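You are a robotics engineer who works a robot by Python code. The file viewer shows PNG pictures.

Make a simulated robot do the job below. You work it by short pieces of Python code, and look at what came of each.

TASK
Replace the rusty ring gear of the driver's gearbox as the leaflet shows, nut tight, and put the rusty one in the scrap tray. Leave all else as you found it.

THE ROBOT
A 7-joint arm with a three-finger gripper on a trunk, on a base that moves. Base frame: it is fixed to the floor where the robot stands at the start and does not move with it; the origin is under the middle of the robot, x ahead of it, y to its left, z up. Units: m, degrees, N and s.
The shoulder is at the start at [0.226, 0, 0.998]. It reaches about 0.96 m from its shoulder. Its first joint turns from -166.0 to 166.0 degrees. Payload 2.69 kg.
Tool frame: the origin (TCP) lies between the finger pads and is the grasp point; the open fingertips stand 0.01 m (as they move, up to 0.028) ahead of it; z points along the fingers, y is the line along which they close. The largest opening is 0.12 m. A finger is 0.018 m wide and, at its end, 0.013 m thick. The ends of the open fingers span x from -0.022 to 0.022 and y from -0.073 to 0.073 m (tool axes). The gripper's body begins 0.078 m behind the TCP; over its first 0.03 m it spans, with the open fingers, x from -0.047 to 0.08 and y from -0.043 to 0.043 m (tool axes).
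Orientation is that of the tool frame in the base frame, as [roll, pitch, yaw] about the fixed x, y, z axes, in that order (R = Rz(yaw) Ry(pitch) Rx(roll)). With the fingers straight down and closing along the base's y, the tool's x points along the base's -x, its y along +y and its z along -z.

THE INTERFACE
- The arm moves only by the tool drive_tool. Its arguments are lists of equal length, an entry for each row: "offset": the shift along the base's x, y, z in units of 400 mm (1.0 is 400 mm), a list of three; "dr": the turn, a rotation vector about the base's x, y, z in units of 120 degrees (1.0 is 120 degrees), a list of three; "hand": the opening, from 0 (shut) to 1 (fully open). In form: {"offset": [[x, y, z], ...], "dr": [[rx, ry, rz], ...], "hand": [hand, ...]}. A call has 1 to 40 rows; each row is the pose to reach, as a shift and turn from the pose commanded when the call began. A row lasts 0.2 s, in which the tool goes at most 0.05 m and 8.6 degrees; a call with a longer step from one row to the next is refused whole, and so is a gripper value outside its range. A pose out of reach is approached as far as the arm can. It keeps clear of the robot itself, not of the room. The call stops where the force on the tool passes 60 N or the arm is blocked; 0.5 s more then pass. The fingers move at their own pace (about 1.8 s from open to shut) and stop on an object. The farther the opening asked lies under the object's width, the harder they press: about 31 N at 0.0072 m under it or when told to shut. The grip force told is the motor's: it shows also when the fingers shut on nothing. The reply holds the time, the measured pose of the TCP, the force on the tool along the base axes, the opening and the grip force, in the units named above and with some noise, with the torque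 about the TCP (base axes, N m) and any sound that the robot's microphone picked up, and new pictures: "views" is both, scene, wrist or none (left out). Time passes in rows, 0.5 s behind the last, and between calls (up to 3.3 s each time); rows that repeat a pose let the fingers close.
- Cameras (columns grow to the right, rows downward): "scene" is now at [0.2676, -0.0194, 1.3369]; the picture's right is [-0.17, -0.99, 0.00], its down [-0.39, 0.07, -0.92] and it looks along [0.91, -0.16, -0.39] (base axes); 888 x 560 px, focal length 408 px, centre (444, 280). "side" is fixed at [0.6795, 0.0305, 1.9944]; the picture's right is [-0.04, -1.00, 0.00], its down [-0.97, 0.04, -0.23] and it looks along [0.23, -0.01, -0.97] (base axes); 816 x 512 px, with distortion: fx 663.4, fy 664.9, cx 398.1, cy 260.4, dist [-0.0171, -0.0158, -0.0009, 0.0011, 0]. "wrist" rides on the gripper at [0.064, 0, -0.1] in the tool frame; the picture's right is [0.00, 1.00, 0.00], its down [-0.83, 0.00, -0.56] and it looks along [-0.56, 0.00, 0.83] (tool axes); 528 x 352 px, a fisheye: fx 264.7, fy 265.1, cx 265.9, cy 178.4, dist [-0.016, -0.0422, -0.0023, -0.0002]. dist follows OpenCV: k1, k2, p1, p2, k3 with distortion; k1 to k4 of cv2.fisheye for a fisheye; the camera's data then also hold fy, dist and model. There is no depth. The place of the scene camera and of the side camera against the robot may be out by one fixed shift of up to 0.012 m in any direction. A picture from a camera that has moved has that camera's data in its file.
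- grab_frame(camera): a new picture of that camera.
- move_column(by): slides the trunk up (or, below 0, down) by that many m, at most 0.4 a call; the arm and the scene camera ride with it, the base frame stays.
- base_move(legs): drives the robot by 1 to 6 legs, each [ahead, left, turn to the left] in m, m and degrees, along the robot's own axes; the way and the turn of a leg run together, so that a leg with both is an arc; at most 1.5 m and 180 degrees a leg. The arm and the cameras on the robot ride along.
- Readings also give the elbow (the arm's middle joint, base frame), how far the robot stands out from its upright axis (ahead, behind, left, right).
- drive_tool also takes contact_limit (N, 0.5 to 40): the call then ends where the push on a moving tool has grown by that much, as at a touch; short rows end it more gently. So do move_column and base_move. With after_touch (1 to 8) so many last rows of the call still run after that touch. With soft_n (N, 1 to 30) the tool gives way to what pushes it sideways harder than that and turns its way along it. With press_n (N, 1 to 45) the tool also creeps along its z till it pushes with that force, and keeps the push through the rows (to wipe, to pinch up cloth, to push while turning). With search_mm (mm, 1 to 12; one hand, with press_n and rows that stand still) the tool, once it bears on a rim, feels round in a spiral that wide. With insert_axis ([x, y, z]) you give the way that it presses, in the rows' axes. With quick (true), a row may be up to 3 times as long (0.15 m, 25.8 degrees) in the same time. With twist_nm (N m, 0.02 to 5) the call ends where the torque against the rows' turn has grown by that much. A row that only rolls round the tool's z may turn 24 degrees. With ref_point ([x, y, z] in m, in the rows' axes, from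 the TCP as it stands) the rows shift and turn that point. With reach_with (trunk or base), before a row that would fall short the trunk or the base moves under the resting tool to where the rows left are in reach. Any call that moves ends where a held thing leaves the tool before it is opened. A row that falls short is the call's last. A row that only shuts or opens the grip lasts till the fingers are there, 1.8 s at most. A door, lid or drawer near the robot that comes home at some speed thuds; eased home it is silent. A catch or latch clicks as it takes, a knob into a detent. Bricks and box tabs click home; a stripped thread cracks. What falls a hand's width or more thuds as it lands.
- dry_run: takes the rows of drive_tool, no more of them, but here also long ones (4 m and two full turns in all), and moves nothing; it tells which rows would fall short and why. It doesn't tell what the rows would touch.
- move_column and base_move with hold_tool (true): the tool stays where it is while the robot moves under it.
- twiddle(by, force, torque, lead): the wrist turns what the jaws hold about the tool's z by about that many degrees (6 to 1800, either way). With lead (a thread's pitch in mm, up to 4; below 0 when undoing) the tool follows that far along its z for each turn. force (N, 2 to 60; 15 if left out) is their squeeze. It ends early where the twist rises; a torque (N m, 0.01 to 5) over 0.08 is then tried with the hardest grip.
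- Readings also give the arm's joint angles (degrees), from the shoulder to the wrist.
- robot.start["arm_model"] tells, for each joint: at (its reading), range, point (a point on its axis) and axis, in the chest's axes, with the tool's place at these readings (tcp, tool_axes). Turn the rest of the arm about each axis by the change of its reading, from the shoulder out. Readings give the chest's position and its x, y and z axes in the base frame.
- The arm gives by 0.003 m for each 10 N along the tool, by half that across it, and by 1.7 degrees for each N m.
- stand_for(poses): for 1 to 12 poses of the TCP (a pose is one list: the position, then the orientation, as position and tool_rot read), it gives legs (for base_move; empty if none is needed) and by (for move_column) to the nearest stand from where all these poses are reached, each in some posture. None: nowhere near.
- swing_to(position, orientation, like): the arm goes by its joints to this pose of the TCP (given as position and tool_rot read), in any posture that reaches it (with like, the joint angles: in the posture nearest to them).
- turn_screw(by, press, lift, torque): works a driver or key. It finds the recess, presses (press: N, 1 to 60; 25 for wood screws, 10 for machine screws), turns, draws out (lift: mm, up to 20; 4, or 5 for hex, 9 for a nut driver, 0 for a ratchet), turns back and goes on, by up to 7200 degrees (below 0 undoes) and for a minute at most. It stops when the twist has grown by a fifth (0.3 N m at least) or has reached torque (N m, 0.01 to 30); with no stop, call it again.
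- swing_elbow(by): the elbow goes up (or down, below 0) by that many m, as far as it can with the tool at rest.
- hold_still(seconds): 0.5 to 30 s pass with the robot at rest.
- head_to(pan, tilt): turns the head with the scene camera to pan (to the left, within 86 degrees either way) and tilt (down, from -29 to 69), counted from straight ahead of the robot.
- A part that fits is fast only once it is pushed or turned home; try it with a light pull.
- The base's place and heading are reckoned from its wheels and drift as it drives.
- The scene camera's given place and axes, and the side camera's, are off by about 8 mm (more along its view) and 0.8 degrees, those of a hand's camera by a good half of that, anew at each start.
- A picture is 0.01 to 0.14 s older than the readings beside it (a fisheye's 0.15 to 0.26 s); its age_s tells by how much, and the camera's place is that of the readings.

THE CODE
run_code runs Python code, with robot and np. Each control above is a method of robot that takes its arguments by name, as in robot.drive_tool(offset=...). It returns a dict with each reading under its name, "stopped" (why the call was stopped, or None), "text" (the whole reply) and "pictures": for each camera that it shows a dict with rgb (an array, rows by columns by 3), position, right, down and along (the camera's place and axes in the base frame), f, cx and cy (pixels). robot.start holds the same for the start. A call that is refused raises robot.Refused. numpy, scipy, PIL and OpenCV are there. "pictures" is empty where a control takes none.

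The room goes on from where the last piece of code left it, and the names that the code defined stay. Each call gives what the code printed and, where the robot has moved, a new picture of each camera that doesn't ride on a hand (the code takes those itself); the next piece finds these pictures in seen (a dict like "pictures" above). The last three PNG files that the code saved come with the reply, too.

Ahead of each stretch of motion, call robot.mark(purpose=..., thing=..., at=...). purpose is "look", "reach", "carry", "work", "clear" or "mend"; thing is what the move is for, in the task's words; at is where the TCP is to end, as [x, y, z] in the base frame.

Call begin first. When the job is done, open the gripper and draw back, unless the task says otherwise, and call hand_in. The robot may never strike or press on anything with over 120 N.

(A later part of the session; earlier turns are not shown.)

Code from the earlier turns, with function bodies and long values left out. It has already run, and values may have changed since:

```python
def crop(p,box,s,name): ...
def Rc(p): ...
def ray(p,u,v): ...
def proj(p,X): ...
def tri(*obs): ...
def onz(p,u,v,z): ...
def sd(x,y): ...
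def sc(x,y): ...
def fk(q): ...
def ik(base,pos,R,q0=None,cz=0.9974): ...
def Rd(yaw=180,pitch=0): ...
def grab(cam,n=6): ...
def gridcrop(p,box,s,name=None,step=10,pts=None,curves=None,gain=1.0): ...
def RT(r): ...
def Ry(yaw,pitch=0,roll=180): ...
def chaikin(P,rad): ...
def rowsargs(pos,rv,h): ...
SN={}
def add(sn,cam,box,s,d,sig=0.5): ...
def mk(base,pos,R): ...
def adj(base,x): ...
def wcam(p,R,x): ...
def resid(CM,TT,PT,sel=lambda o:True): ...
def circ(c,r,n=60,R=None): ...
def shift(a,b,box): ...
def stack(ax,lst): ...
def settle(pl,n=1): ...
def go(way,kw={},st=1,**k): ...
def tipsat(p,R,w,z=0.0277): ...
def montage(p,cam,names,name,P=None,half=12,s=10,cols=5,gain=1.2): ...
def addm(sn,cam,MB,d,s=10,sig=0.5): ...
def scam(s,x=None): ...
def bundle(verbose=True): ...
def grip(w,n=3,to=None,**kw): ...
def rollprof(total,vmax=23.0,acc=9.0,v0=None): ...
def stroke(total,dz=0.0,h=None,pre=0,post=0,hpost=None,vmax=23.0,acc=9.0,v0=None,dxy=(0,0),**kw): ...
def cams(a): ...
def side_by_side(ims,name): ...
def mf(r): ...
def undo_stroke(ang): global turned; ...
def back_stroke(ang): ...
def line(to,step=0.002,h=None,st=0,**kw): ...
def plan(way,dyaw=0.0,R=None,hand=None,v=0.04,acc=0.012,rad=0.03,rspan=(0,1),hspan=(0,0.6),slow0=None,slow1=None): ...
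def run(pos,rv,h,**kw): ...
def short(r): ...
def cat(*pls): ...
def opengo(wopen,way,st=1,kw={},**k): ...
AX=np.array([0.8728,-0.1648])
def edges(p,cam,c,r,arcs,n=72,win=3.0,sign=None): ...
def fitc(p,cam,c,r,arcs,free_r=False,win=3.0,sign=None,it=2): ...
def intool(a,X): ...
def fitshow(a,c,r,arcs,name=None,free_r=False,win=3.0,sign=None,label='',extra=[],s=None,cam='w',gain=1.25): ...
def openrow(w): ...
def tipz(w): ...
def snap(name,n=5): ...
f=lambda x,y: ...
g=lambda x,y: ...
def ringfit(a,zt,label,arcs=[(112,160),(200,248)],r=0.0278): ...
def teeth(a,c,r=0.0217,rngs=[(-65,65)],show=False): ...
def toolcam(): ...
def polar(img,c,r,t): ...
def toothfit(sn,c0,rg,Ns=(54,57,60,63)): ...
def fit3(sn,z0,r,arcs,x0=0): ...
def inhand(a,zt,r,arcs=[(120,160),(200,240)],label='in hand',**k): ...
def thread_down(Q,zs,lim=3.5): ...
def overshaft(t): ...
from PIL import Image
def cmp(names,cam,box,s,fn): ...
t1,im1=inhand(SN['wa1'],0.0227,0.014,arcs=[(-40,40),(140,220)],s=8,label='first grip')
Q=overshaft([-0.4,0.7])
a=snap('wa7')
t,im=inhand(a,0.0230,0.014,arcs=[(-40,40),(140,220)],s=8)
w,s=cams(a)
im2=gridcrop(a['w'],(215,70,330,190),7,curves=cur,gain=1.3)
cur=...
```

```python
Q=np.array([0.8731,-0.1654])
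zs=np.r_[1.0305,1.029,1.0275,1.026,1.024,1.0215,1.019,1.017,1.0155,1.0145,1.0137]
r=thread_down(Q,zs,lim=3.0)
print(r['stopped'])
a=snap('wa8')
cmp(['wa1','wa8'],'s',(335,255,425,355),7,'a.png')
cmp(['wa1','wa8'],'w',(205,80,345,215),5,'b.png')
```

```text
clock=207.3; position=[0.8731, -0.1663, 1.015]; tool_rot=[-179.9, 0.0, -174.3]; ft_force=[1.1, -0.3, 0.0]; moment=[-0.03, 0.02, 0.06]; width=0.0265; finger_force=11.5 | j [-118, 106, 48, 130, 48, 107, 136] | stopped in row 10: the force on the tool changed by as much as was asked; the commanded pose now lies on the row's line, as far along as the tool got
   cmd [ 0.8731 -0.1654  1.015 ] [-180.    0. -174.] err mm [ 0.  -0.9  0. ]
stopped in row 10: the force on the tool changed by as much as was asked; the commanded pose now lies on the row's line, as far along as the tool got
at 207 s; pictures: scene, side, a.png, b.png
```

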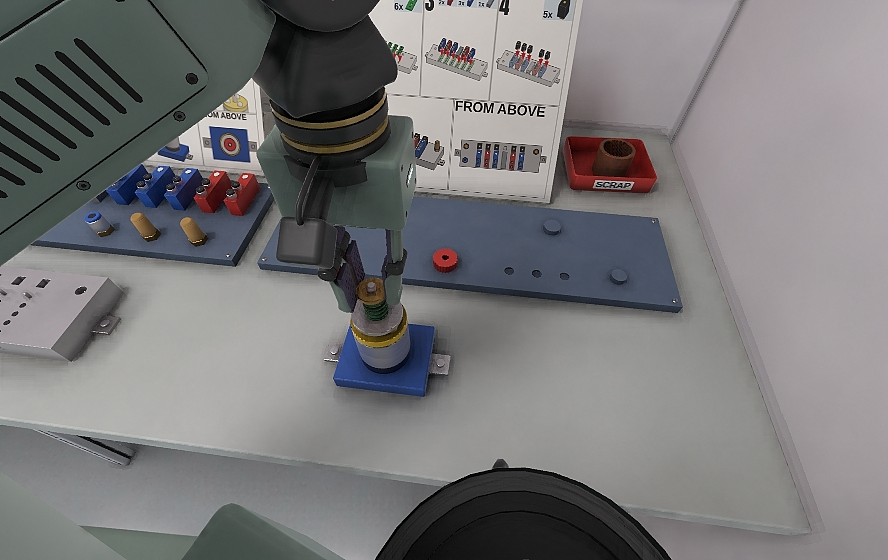

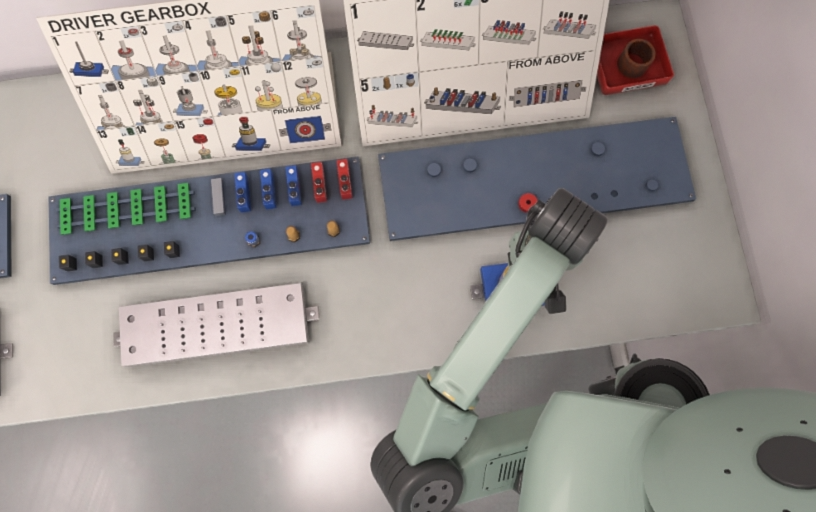

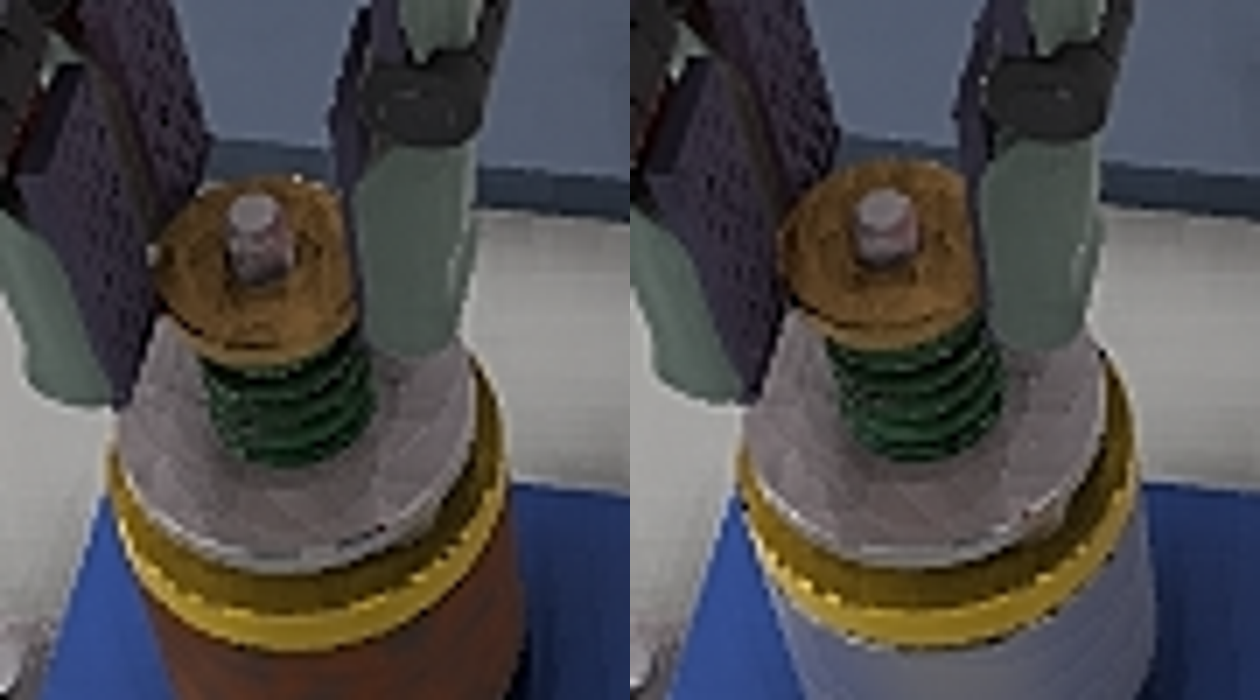

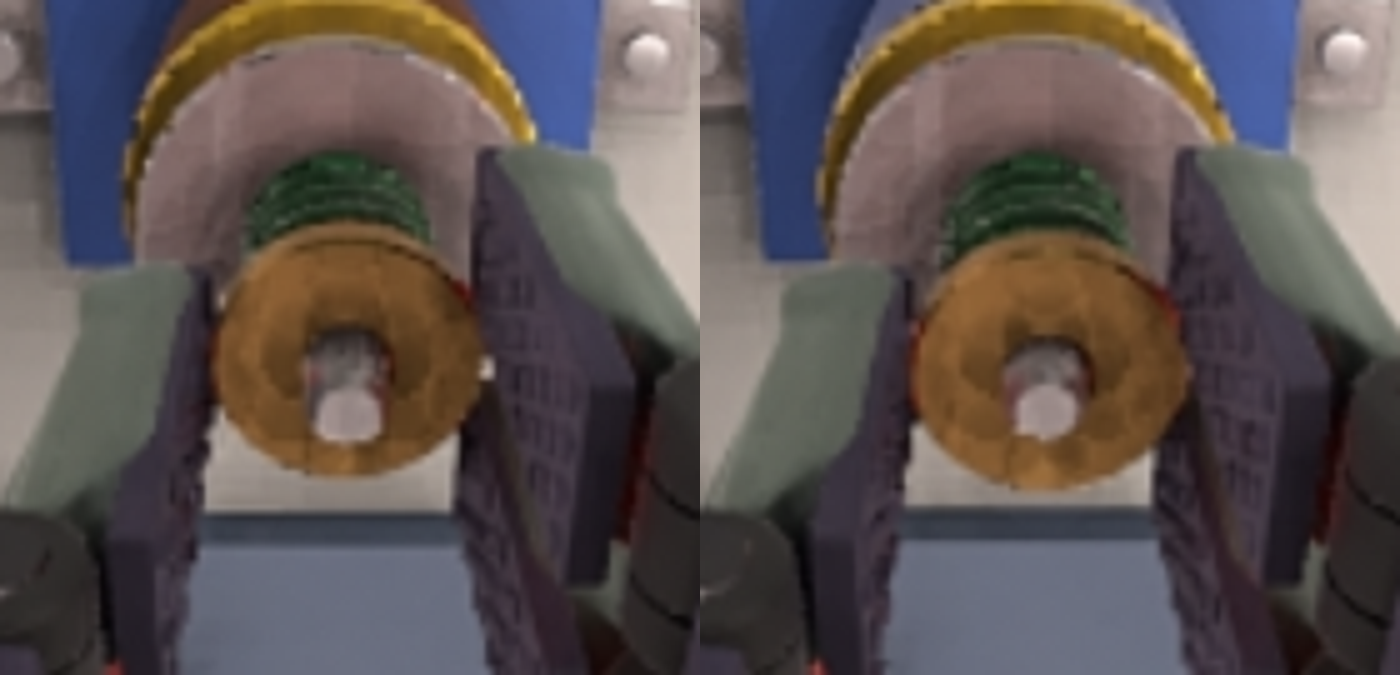

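```python
robot.mark(purpose='clear',thing='washer',at=[0.8731,-0.1654,1.05])
openrow(0.041)
robot.mark(purpose='reach',thing='nut',at=[1.018,-0.2,0.9022])
pl=plan([[0.8731,-0.1654,1.058],[0.93,-0.178,1.058],[1.018,-0.2,0.99],[1.018,-0.2,0.924]],dyaw=150,hand=0.043,slow0=(0.012,0.01),rad=0.025,rspan=(0.1,0.95))
d=robot.dry_run(**rowsargs(*pl)); print(len(pl[0]),d['text'][:300])
r=run(*settle(pl,2))
a=snap('nb0')
c,rr,im=fitshow(a,[1.018,-0.2,0.884],0.0155,[(0,360)],None,label='nut',s=8,free_r=True)
c2,rr2,im2=fitshow(a,c,0.0042,[(0,360)],None,label='nut hole',s=12,free_r=True,win=2.0)
side_by_side([im,im2],'a.png')
cmp(['nutdown','nb0'],'s',(335,275,425,385),6,'b.png')
Image.fromarray(a['w']['rgb']).resize((1056,704),Image.BICUBIC).save('c.png')
```

```text
clock=207.9; position=[0.8731, -0.1663, 1.015]; tool_rot=[-179.9, 0.0, -174.3]; ft_force=[-0.5, -0.6, 0.2]; mean force=[-0.1, 0.48, -0.4]; moment=[-0.01, 0.02, 0.03]; width=0.0402; finger_force=0.1 | j [-118, 106, 48, 130, 48, 107, 136] | 
   cmd [ 0.8731 -0.1654  1.015 ] [-180.    0. -174.] err mm [ 0.  -0.9  0. ]
23 every row is in reach
clock=213.0; position=[1.0195, -0.2011, 0.9239]; tool_rot=[-179.9, 0.0, -23.9]; ft_force=[0.1, -0.6, -0.2]; mean force=[-0.39, -0.04, -0.21]; moment=[-0.02, 0.02, 0.0]; width=0.0419; finger_force=0.0 | j [-95, 109, 72, 122, 64, 93, -18] | 
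   cmd [ 1.018 -0.2    0.924] [-180.    0.  -24.] err mm [ 1.5 -1.1 -0.1]
nut centre [ 1.0173 -0.1994  0.884 ] r 15.84 res 0.25 in tool [-0.88 -0.22 40.  ]
nut hole centre [ 1.0175 -0.1993  0.884 ] r 4.65 res 0.15 in tool [-0.76 -0.46 40.  ]
at 213 s; pictures: scene, side, a.png, b.png, c.png
```

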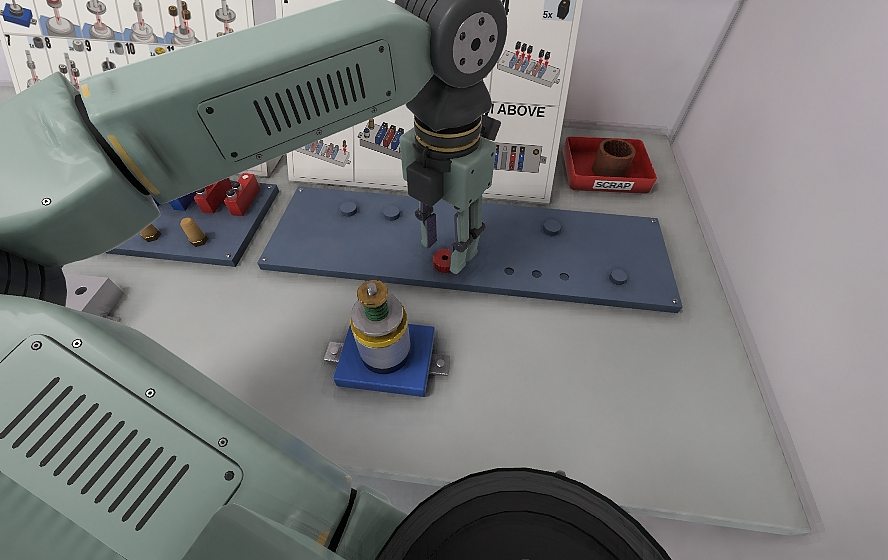

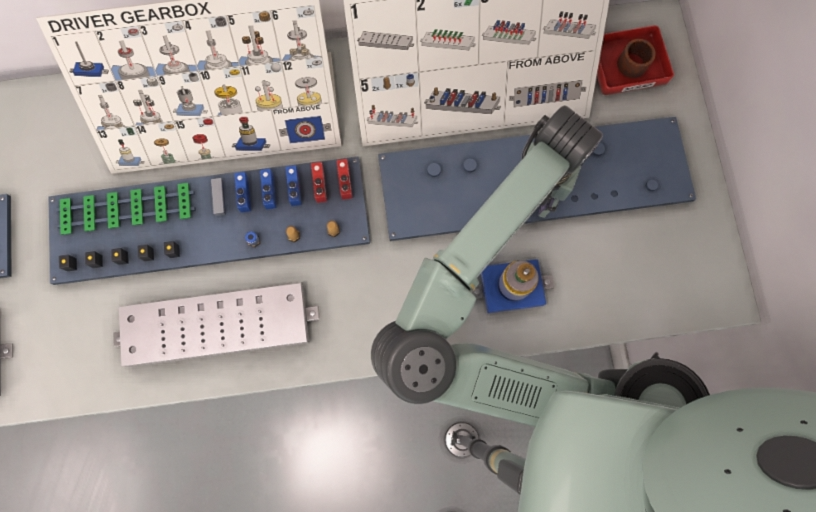

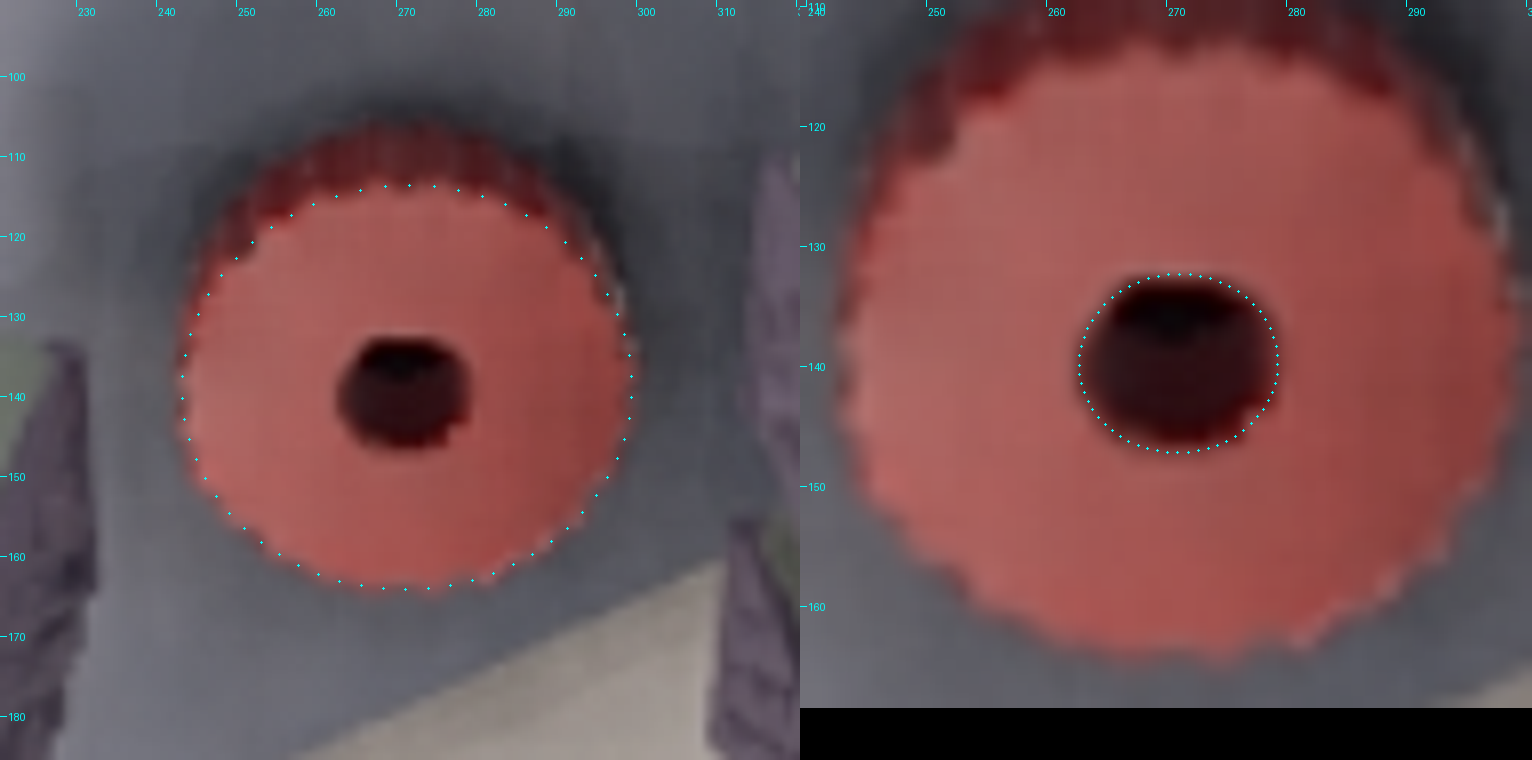

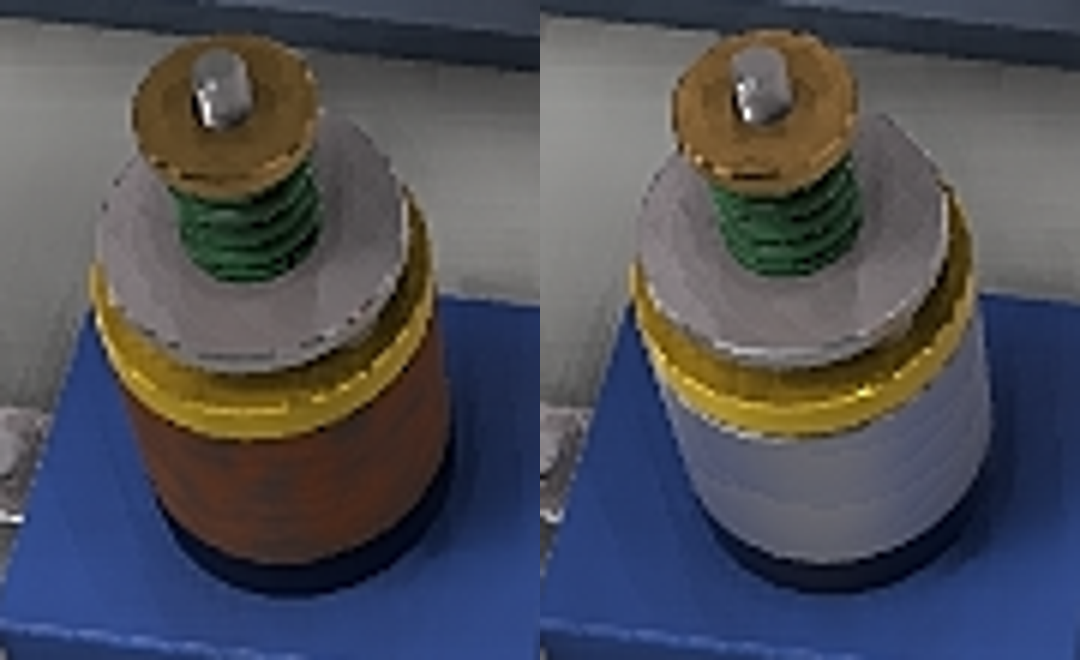

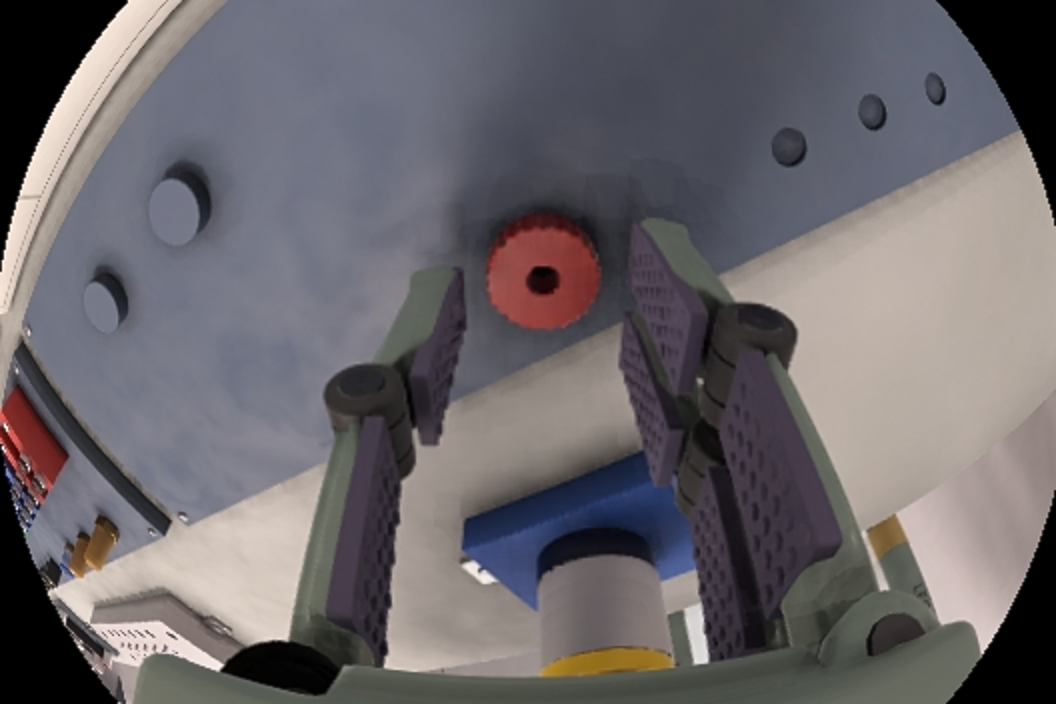

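```python
r=go([[1.0177,-0.1992,0.9024]],v=0.008,acc=0.004,st=0)
r=grip(0.025,5)
a=snap('nb1')
ims=[]
for k in ['u3','nutdown','nb1']:
    t,im=inhand(SN[k],0.0182,0.0158,arcs=[(0,360)],s=6,label=k); ims.append(im)
    t,im=inhand(SN[k],0.0182,0.0046,arcs=[(0,360)],s=6,label=k+' hole',win=2.5)
side_by_side(ims,'a.png')
```

```text
clock=214.3; position=[1.0189, -0.2004, 0.9039]; tool_rot=[-179.9, 0.0, -24.0]; ft_force=[0.5, 0.1, -0.1]; moment=[-0.01, 0.02, 0.01]; width=0.0419; finger_force=0.0 | j [-95, 107, 75, 123, 67, 92, -19] | 
   cmd [ 1.0177 -0.1992  0.9024] [-180.    0.  -24.] err mm [ 1.2 -1.2  1.5]
clock=215.8; position=[1.0194, -0.2003, 0.9039]; tool_rot=[-179.9, 0.0, -24.0]; ft_force=[0.1, 0.0, -0.1]; mean force=[-0.03, -0.15, 0.25]; moment=[-0.01, 0.0, 0.01]; width=0.0295; finger_force=17.5 | j [-95, 107, 75, 123, 67, 91, -18] | 
   cmd [ 1.0177 -0.1992  0.9024] [-180.    0.  -24.] err mm [ 1.7 -1.1  1.5]
u3 centre [ 0.8732 -0.1657  1.0096] r 15.8 res 0.28 in tool [-0.87  0.02 18.2 ]
u3 hole centre [ 0.8733 -0.1658  1.0096] r 4.6 res 0.24 in tool [-1.05  0.09 18.2 ]
nutdown centre [ 1.0172 -0.1994  0.884 ] r 15.8 res 0.26 in tool [-0.97 -0.21 18.2 ]
nutdown hole centre [ 1.0171 -0.1993  0.884 ] r 4.6 res 0.11 in tool [-1.13 -0.29 18.2 ]
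nb1 centre [ 1.0177 -0.1991  0.8842] r 15.8 res 0.22 in tool [-0.07 -0.09 18.2 ]
nb1 hole centre [ 1.0175 -0.1989  0.8842] r 4.6 res 0.09 in tool [-0.35 -0.2  18.2 ]
at 216 s; pictures: scene, side, a.png
```

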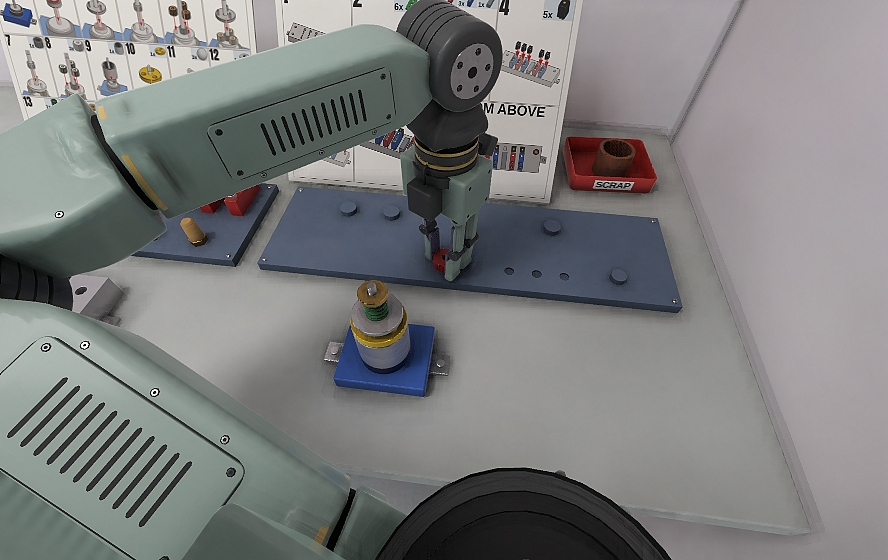

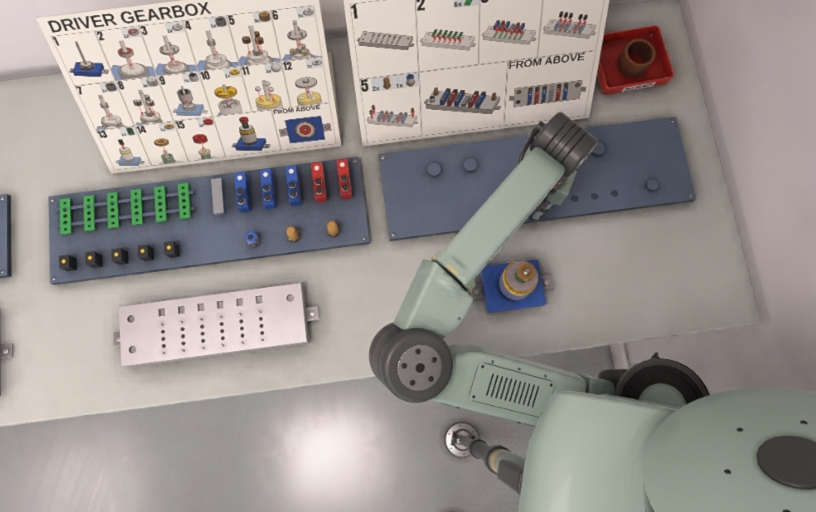

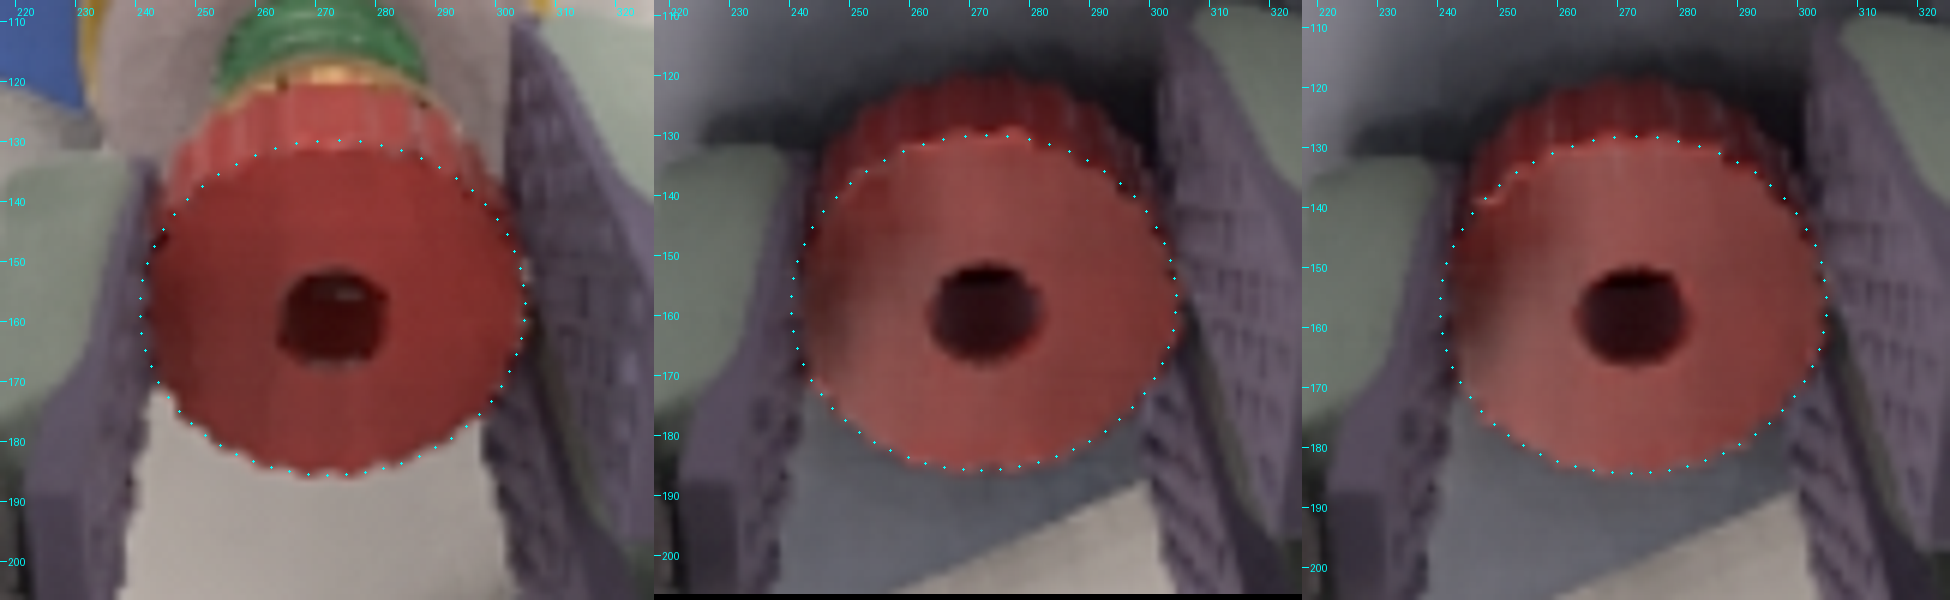

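```python
Q=np.array([0.8728,-0.1651])
robot.mark(purpose='carry',thing='nut',at=[Q[0],Q[1],1.027])
pl=plan([[1.0177,-0.1992,0.975],[0.94,-0.181,1.06],[Q[0],Q[1],1.06],[Q[0],Q[1],1.035]],dyaw=145,rad=0.025,slow0=(0.004,0.008),slow1=(0.012,0.007),rspan=(0.08,0.95))
d=robot.dry_run(**rowsargs(*pl)); print(len(pl[0]),d['text'][:300])
r=run(*settle(pl,2))
a=snap('nb2')
t,im=inhand(a,0.0182,0.0158,arcs=[(0,360)],s=6)
ims=[]
for k in ['u3','nb2']:
    w,s=cams(SN[k])
    cur=[proj(w,circ([AX[0],AX[1],0.9916],0.014)),proj(w,circ([AX[0],AX[1],0.9576],0.025,90)),proj(w,circ([AX[0],AX[1],1.0015],0.003,16))]
    ims.append(gridcrop(SN[k]['w'],(215,70,330,190),7,curves=cur,gain=1.3))
side_by_side(ims,'a.png')
ims=[]
for k in ['u3','nb2']:
    w,s=cams(SN[k])
    cur=[proj(s,circ([AX[0],AX[1],0.9916],0.014,24)),proj(s,circ([AX[0],AX[1],SN[k]['p'][2]-0.0182],0.016,36)),proj(s,circ([AX[0],AX[1],1.0015],0.003,12))]
    ims.append(gridcrop(SN[k]['s'],(335,245,410,325),10,curves=cur,gain=1.4))
side_by_side(ims,'b.png')
```

```text
22 every row is in reach
clock=220.7; position=[0.8736, -0.1656, 1.0367]; tool_rot=[179.9, 0.0, 121.0]; ft_force=[-0.2, 0.4, 0.3]; mean force=[0.0, -0.24, -0.44]; moment=[0.0, 0.01, 0.0]; width=0.0295; finger_force=18.3 | j [-119, 109, 46, 127, 45, 108, -157] | 
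   cmd [ 0.8728 -0.1651  1.035 ] [180.   0. 121.] err mm [ 0.8 -0.5  1.7]
in hand centre [ 0.8729 -0.1652  1.0168] r 15.8 res 0.31 in tool [-0.08  0.03 18.2 ]
at 221 s; pictures: scene, side, a.png, b.png
```

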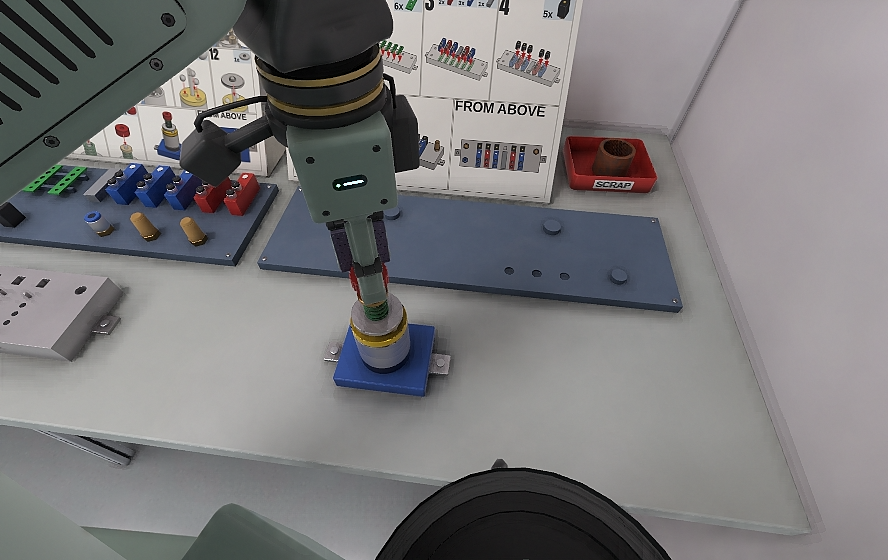

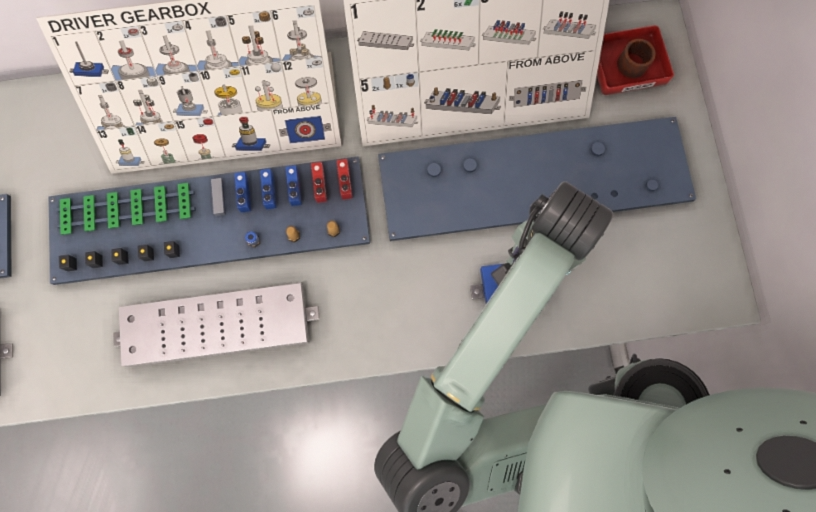

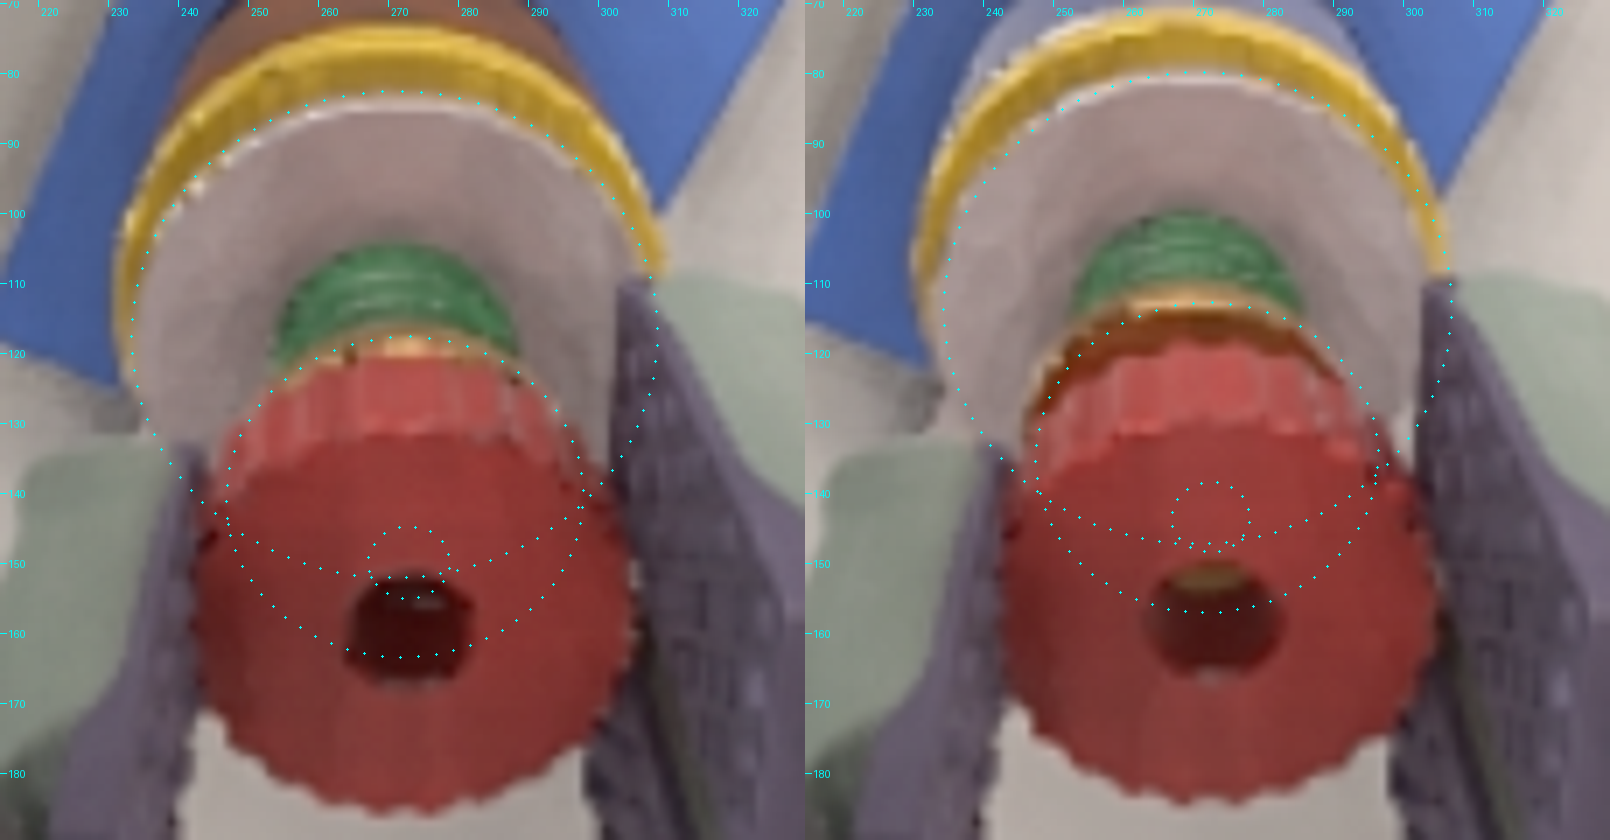

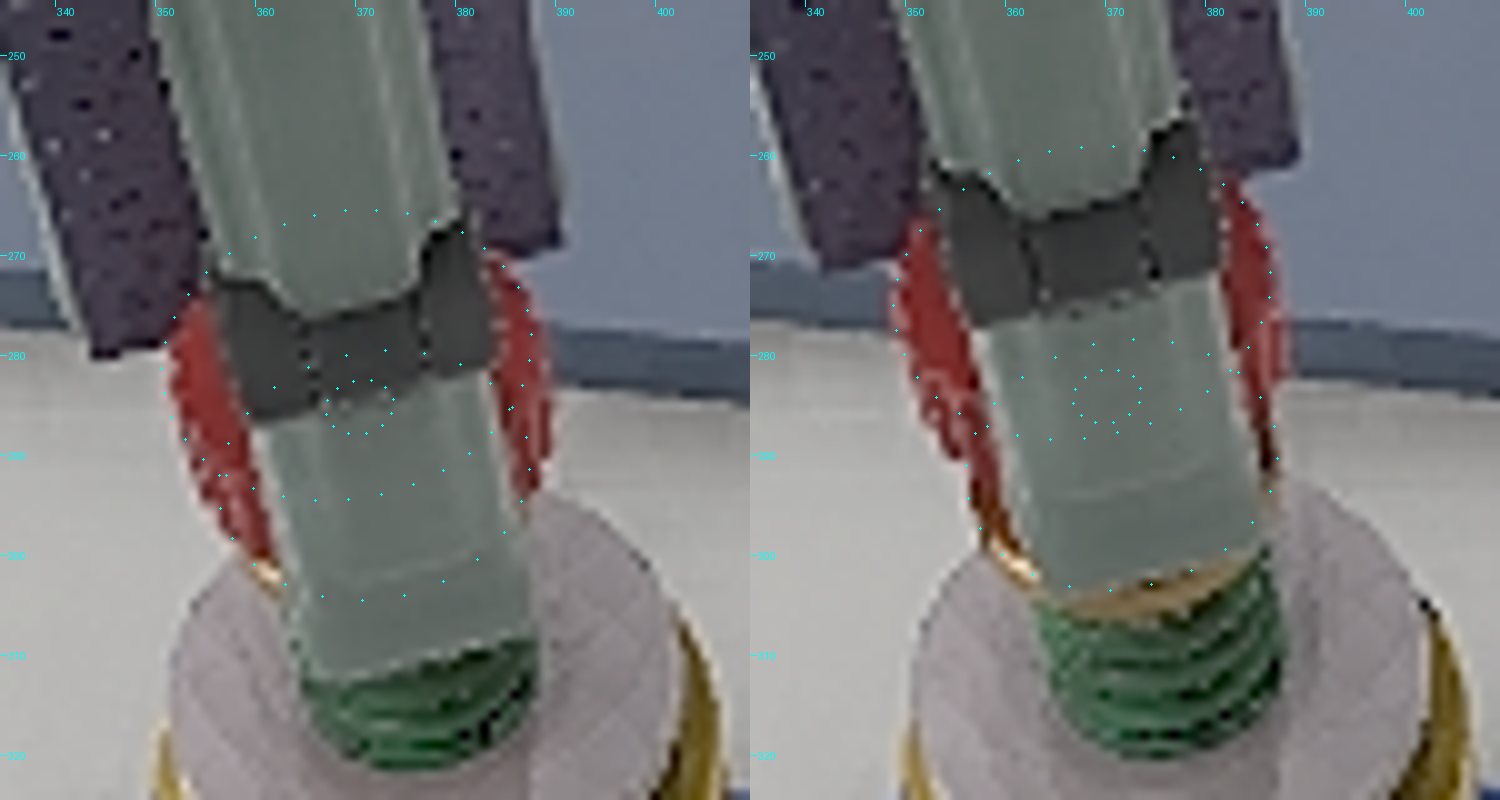

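```python
ims=[]
for k in ['u1','u2','u3','nb2']:
    a=SN[k]
    c,rr,im=fitshow(a,[AX[0],AX[1],0.9576],0.0245,[(121-95,121+95)],None,label=k+' plate',s=5,win=3.0); ims.append(im)
    c,rr,im=fitshow(a,[AX[0],AX[1],0.9465],0.0283,[(121-90,121+90)],None,label=k+' yellow',s=5,win=3.0)
    t,_=inhand(a,0.0182,0.0158,arcs=[(0,360)],s=6,label=k+' nut')
side_by_side(ims[2:],'a.png')
```

```text
u1 plate centre [ 0.8714 -0.1628  0.9576] r 24.5 res 0.35 in tool [ 2.51  0.01 68.02]
u1 yellow centre [ 0.8723 -0.1641  0.9465] r 28.3 res 0.41 in tool [ 1.    0.13 79.12]
u1 nut centre [ 0.8726 -0.1644  1.0074] r 15.8 res 0.23 in tool [ 0.57  0.17 18.2 ]
u2 plate centre [ 0.8722 -0.1645  0.9576] r 24.5 res 0.36 in tool [ 0.62 -0.15 69.11]
u2 yellow centre [ 0.8727 -0.1645  0.9465] r 28.3 res 0.26 in tool [ 0.41  0.29 80.21]
u2 nut centre [ 0.8731 -0.1655  1.0085] r 15.8 res 0.3 in tool [-0.69  0.09 18.2 ]
u3 plate centre [ 0.8719 -0.1658  0.9576] r 24.5 res 0.43 in tool [-0.27 -1.06 70.21]
u3 yellow centre [ 0.8727 -0.1645  0.9465] r 28.3 res 0.17 in tool [ 0.39  0.23 81.31]
u3 nut centre [ 0.8732 -0.1657  1.0096] r 15.8 res 0.28 in tool [-0.87  0.02 18.2 ]
nb2 plate centre [ 0.871  -0.1653  0.9576] r 24.5 res 0.24 in tool [ 0.78 -1.65 77.4 ]
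nb2 yellow centre [ 0.8726 -0.1659  0.9465] r 28.3 res 0.39 in tool [-0.6 -0.6 88.5]
nb2 nut centre [ 0.8729 -0.1652  1.0168] r 15.8 res 0.31 in tool [-0.08  0.03 18.2 ]
at 221 s; pictures: a.png
```

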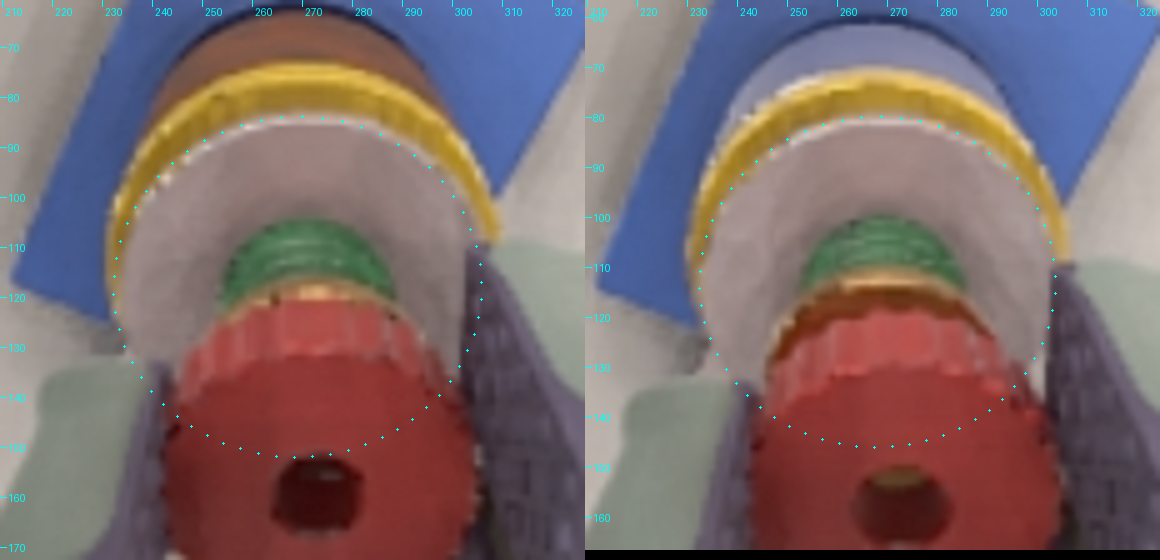

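```python
Q=np.array([0.8723,-0.1654])
zs=[1.0335,1.032,1.0308,1.0296,1.0285,1.0275,1.0265,1.0257,1.025,1.0243]
r=thread_down(Q,zs,lim=4.0)
print(r['text'])
a=snap('nb3')
cmp(['u1','u2','u3','nb3'],'w',(215,70,330,195),4,'a.png')
cmp(['u1','u2','u3','nb3'],'s',(335,245,410,335),6,'b.png')
```

```text
clock=223.2; position=[0.8727, -0.1662, 1.0277]; tool_rot=[179.9, -0.1, 120.9]; ft_force=[-0.7, 0.0, 0.3]; moment=[0.0, 0.0, 0.02]; width=0.0295; finger_force=18.3 | j [-118, 108, 46, 129, 46, 107, -157] | stopped in row 10: the force on the tool changed by as much as was asked; the commanded pose now lies on the row's line, as far along as the tool got
   cmd [ 0.8723 -0.1654  1.0277] [180.   0. 121.] err mm [ 0.4 -0.8 -0. ]
clock: 223.2
position: [0.8727, -0.1662, 1.0277]
tool_rot: [179.9, -0.1, 120.9]
ft_force: [-0.7, 0.0, 0.3]
moment: [0.0, 0.0, 0.02]
width: 0.0295
finger_force: 18.3
joint angles: [-118.9, 108.0, 46.9, 129.4, 46.8, 107.9, -157.7]
elbow: [0.5904, 0.0152, 1.1299]
joints allow a turn about the tool's z of: [330.0, 0.0]
trunk travel left (down, up): [-0.573, 0.04]
robot x, y, heading: [0.44, -0.2666, -11.9]
stands out: [0.45, 0.306, 0.383, 0.306]
chest position: [0.5625, -0.2911, 0.9961]
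chest axes: [[0.9777, -0.2101, 0.0], [0.2101, 0.9777, 0.0], [0.0, 0.0, 1.0]]
head pan, tilt: [24.9, 52.1]
stopped in row 10: the force on the tool changed by as much as was asked; the commanded pose now lies on the row's line, as far along as the tool got
at 223 s; pictures: scene, side, a.png, b.png
```

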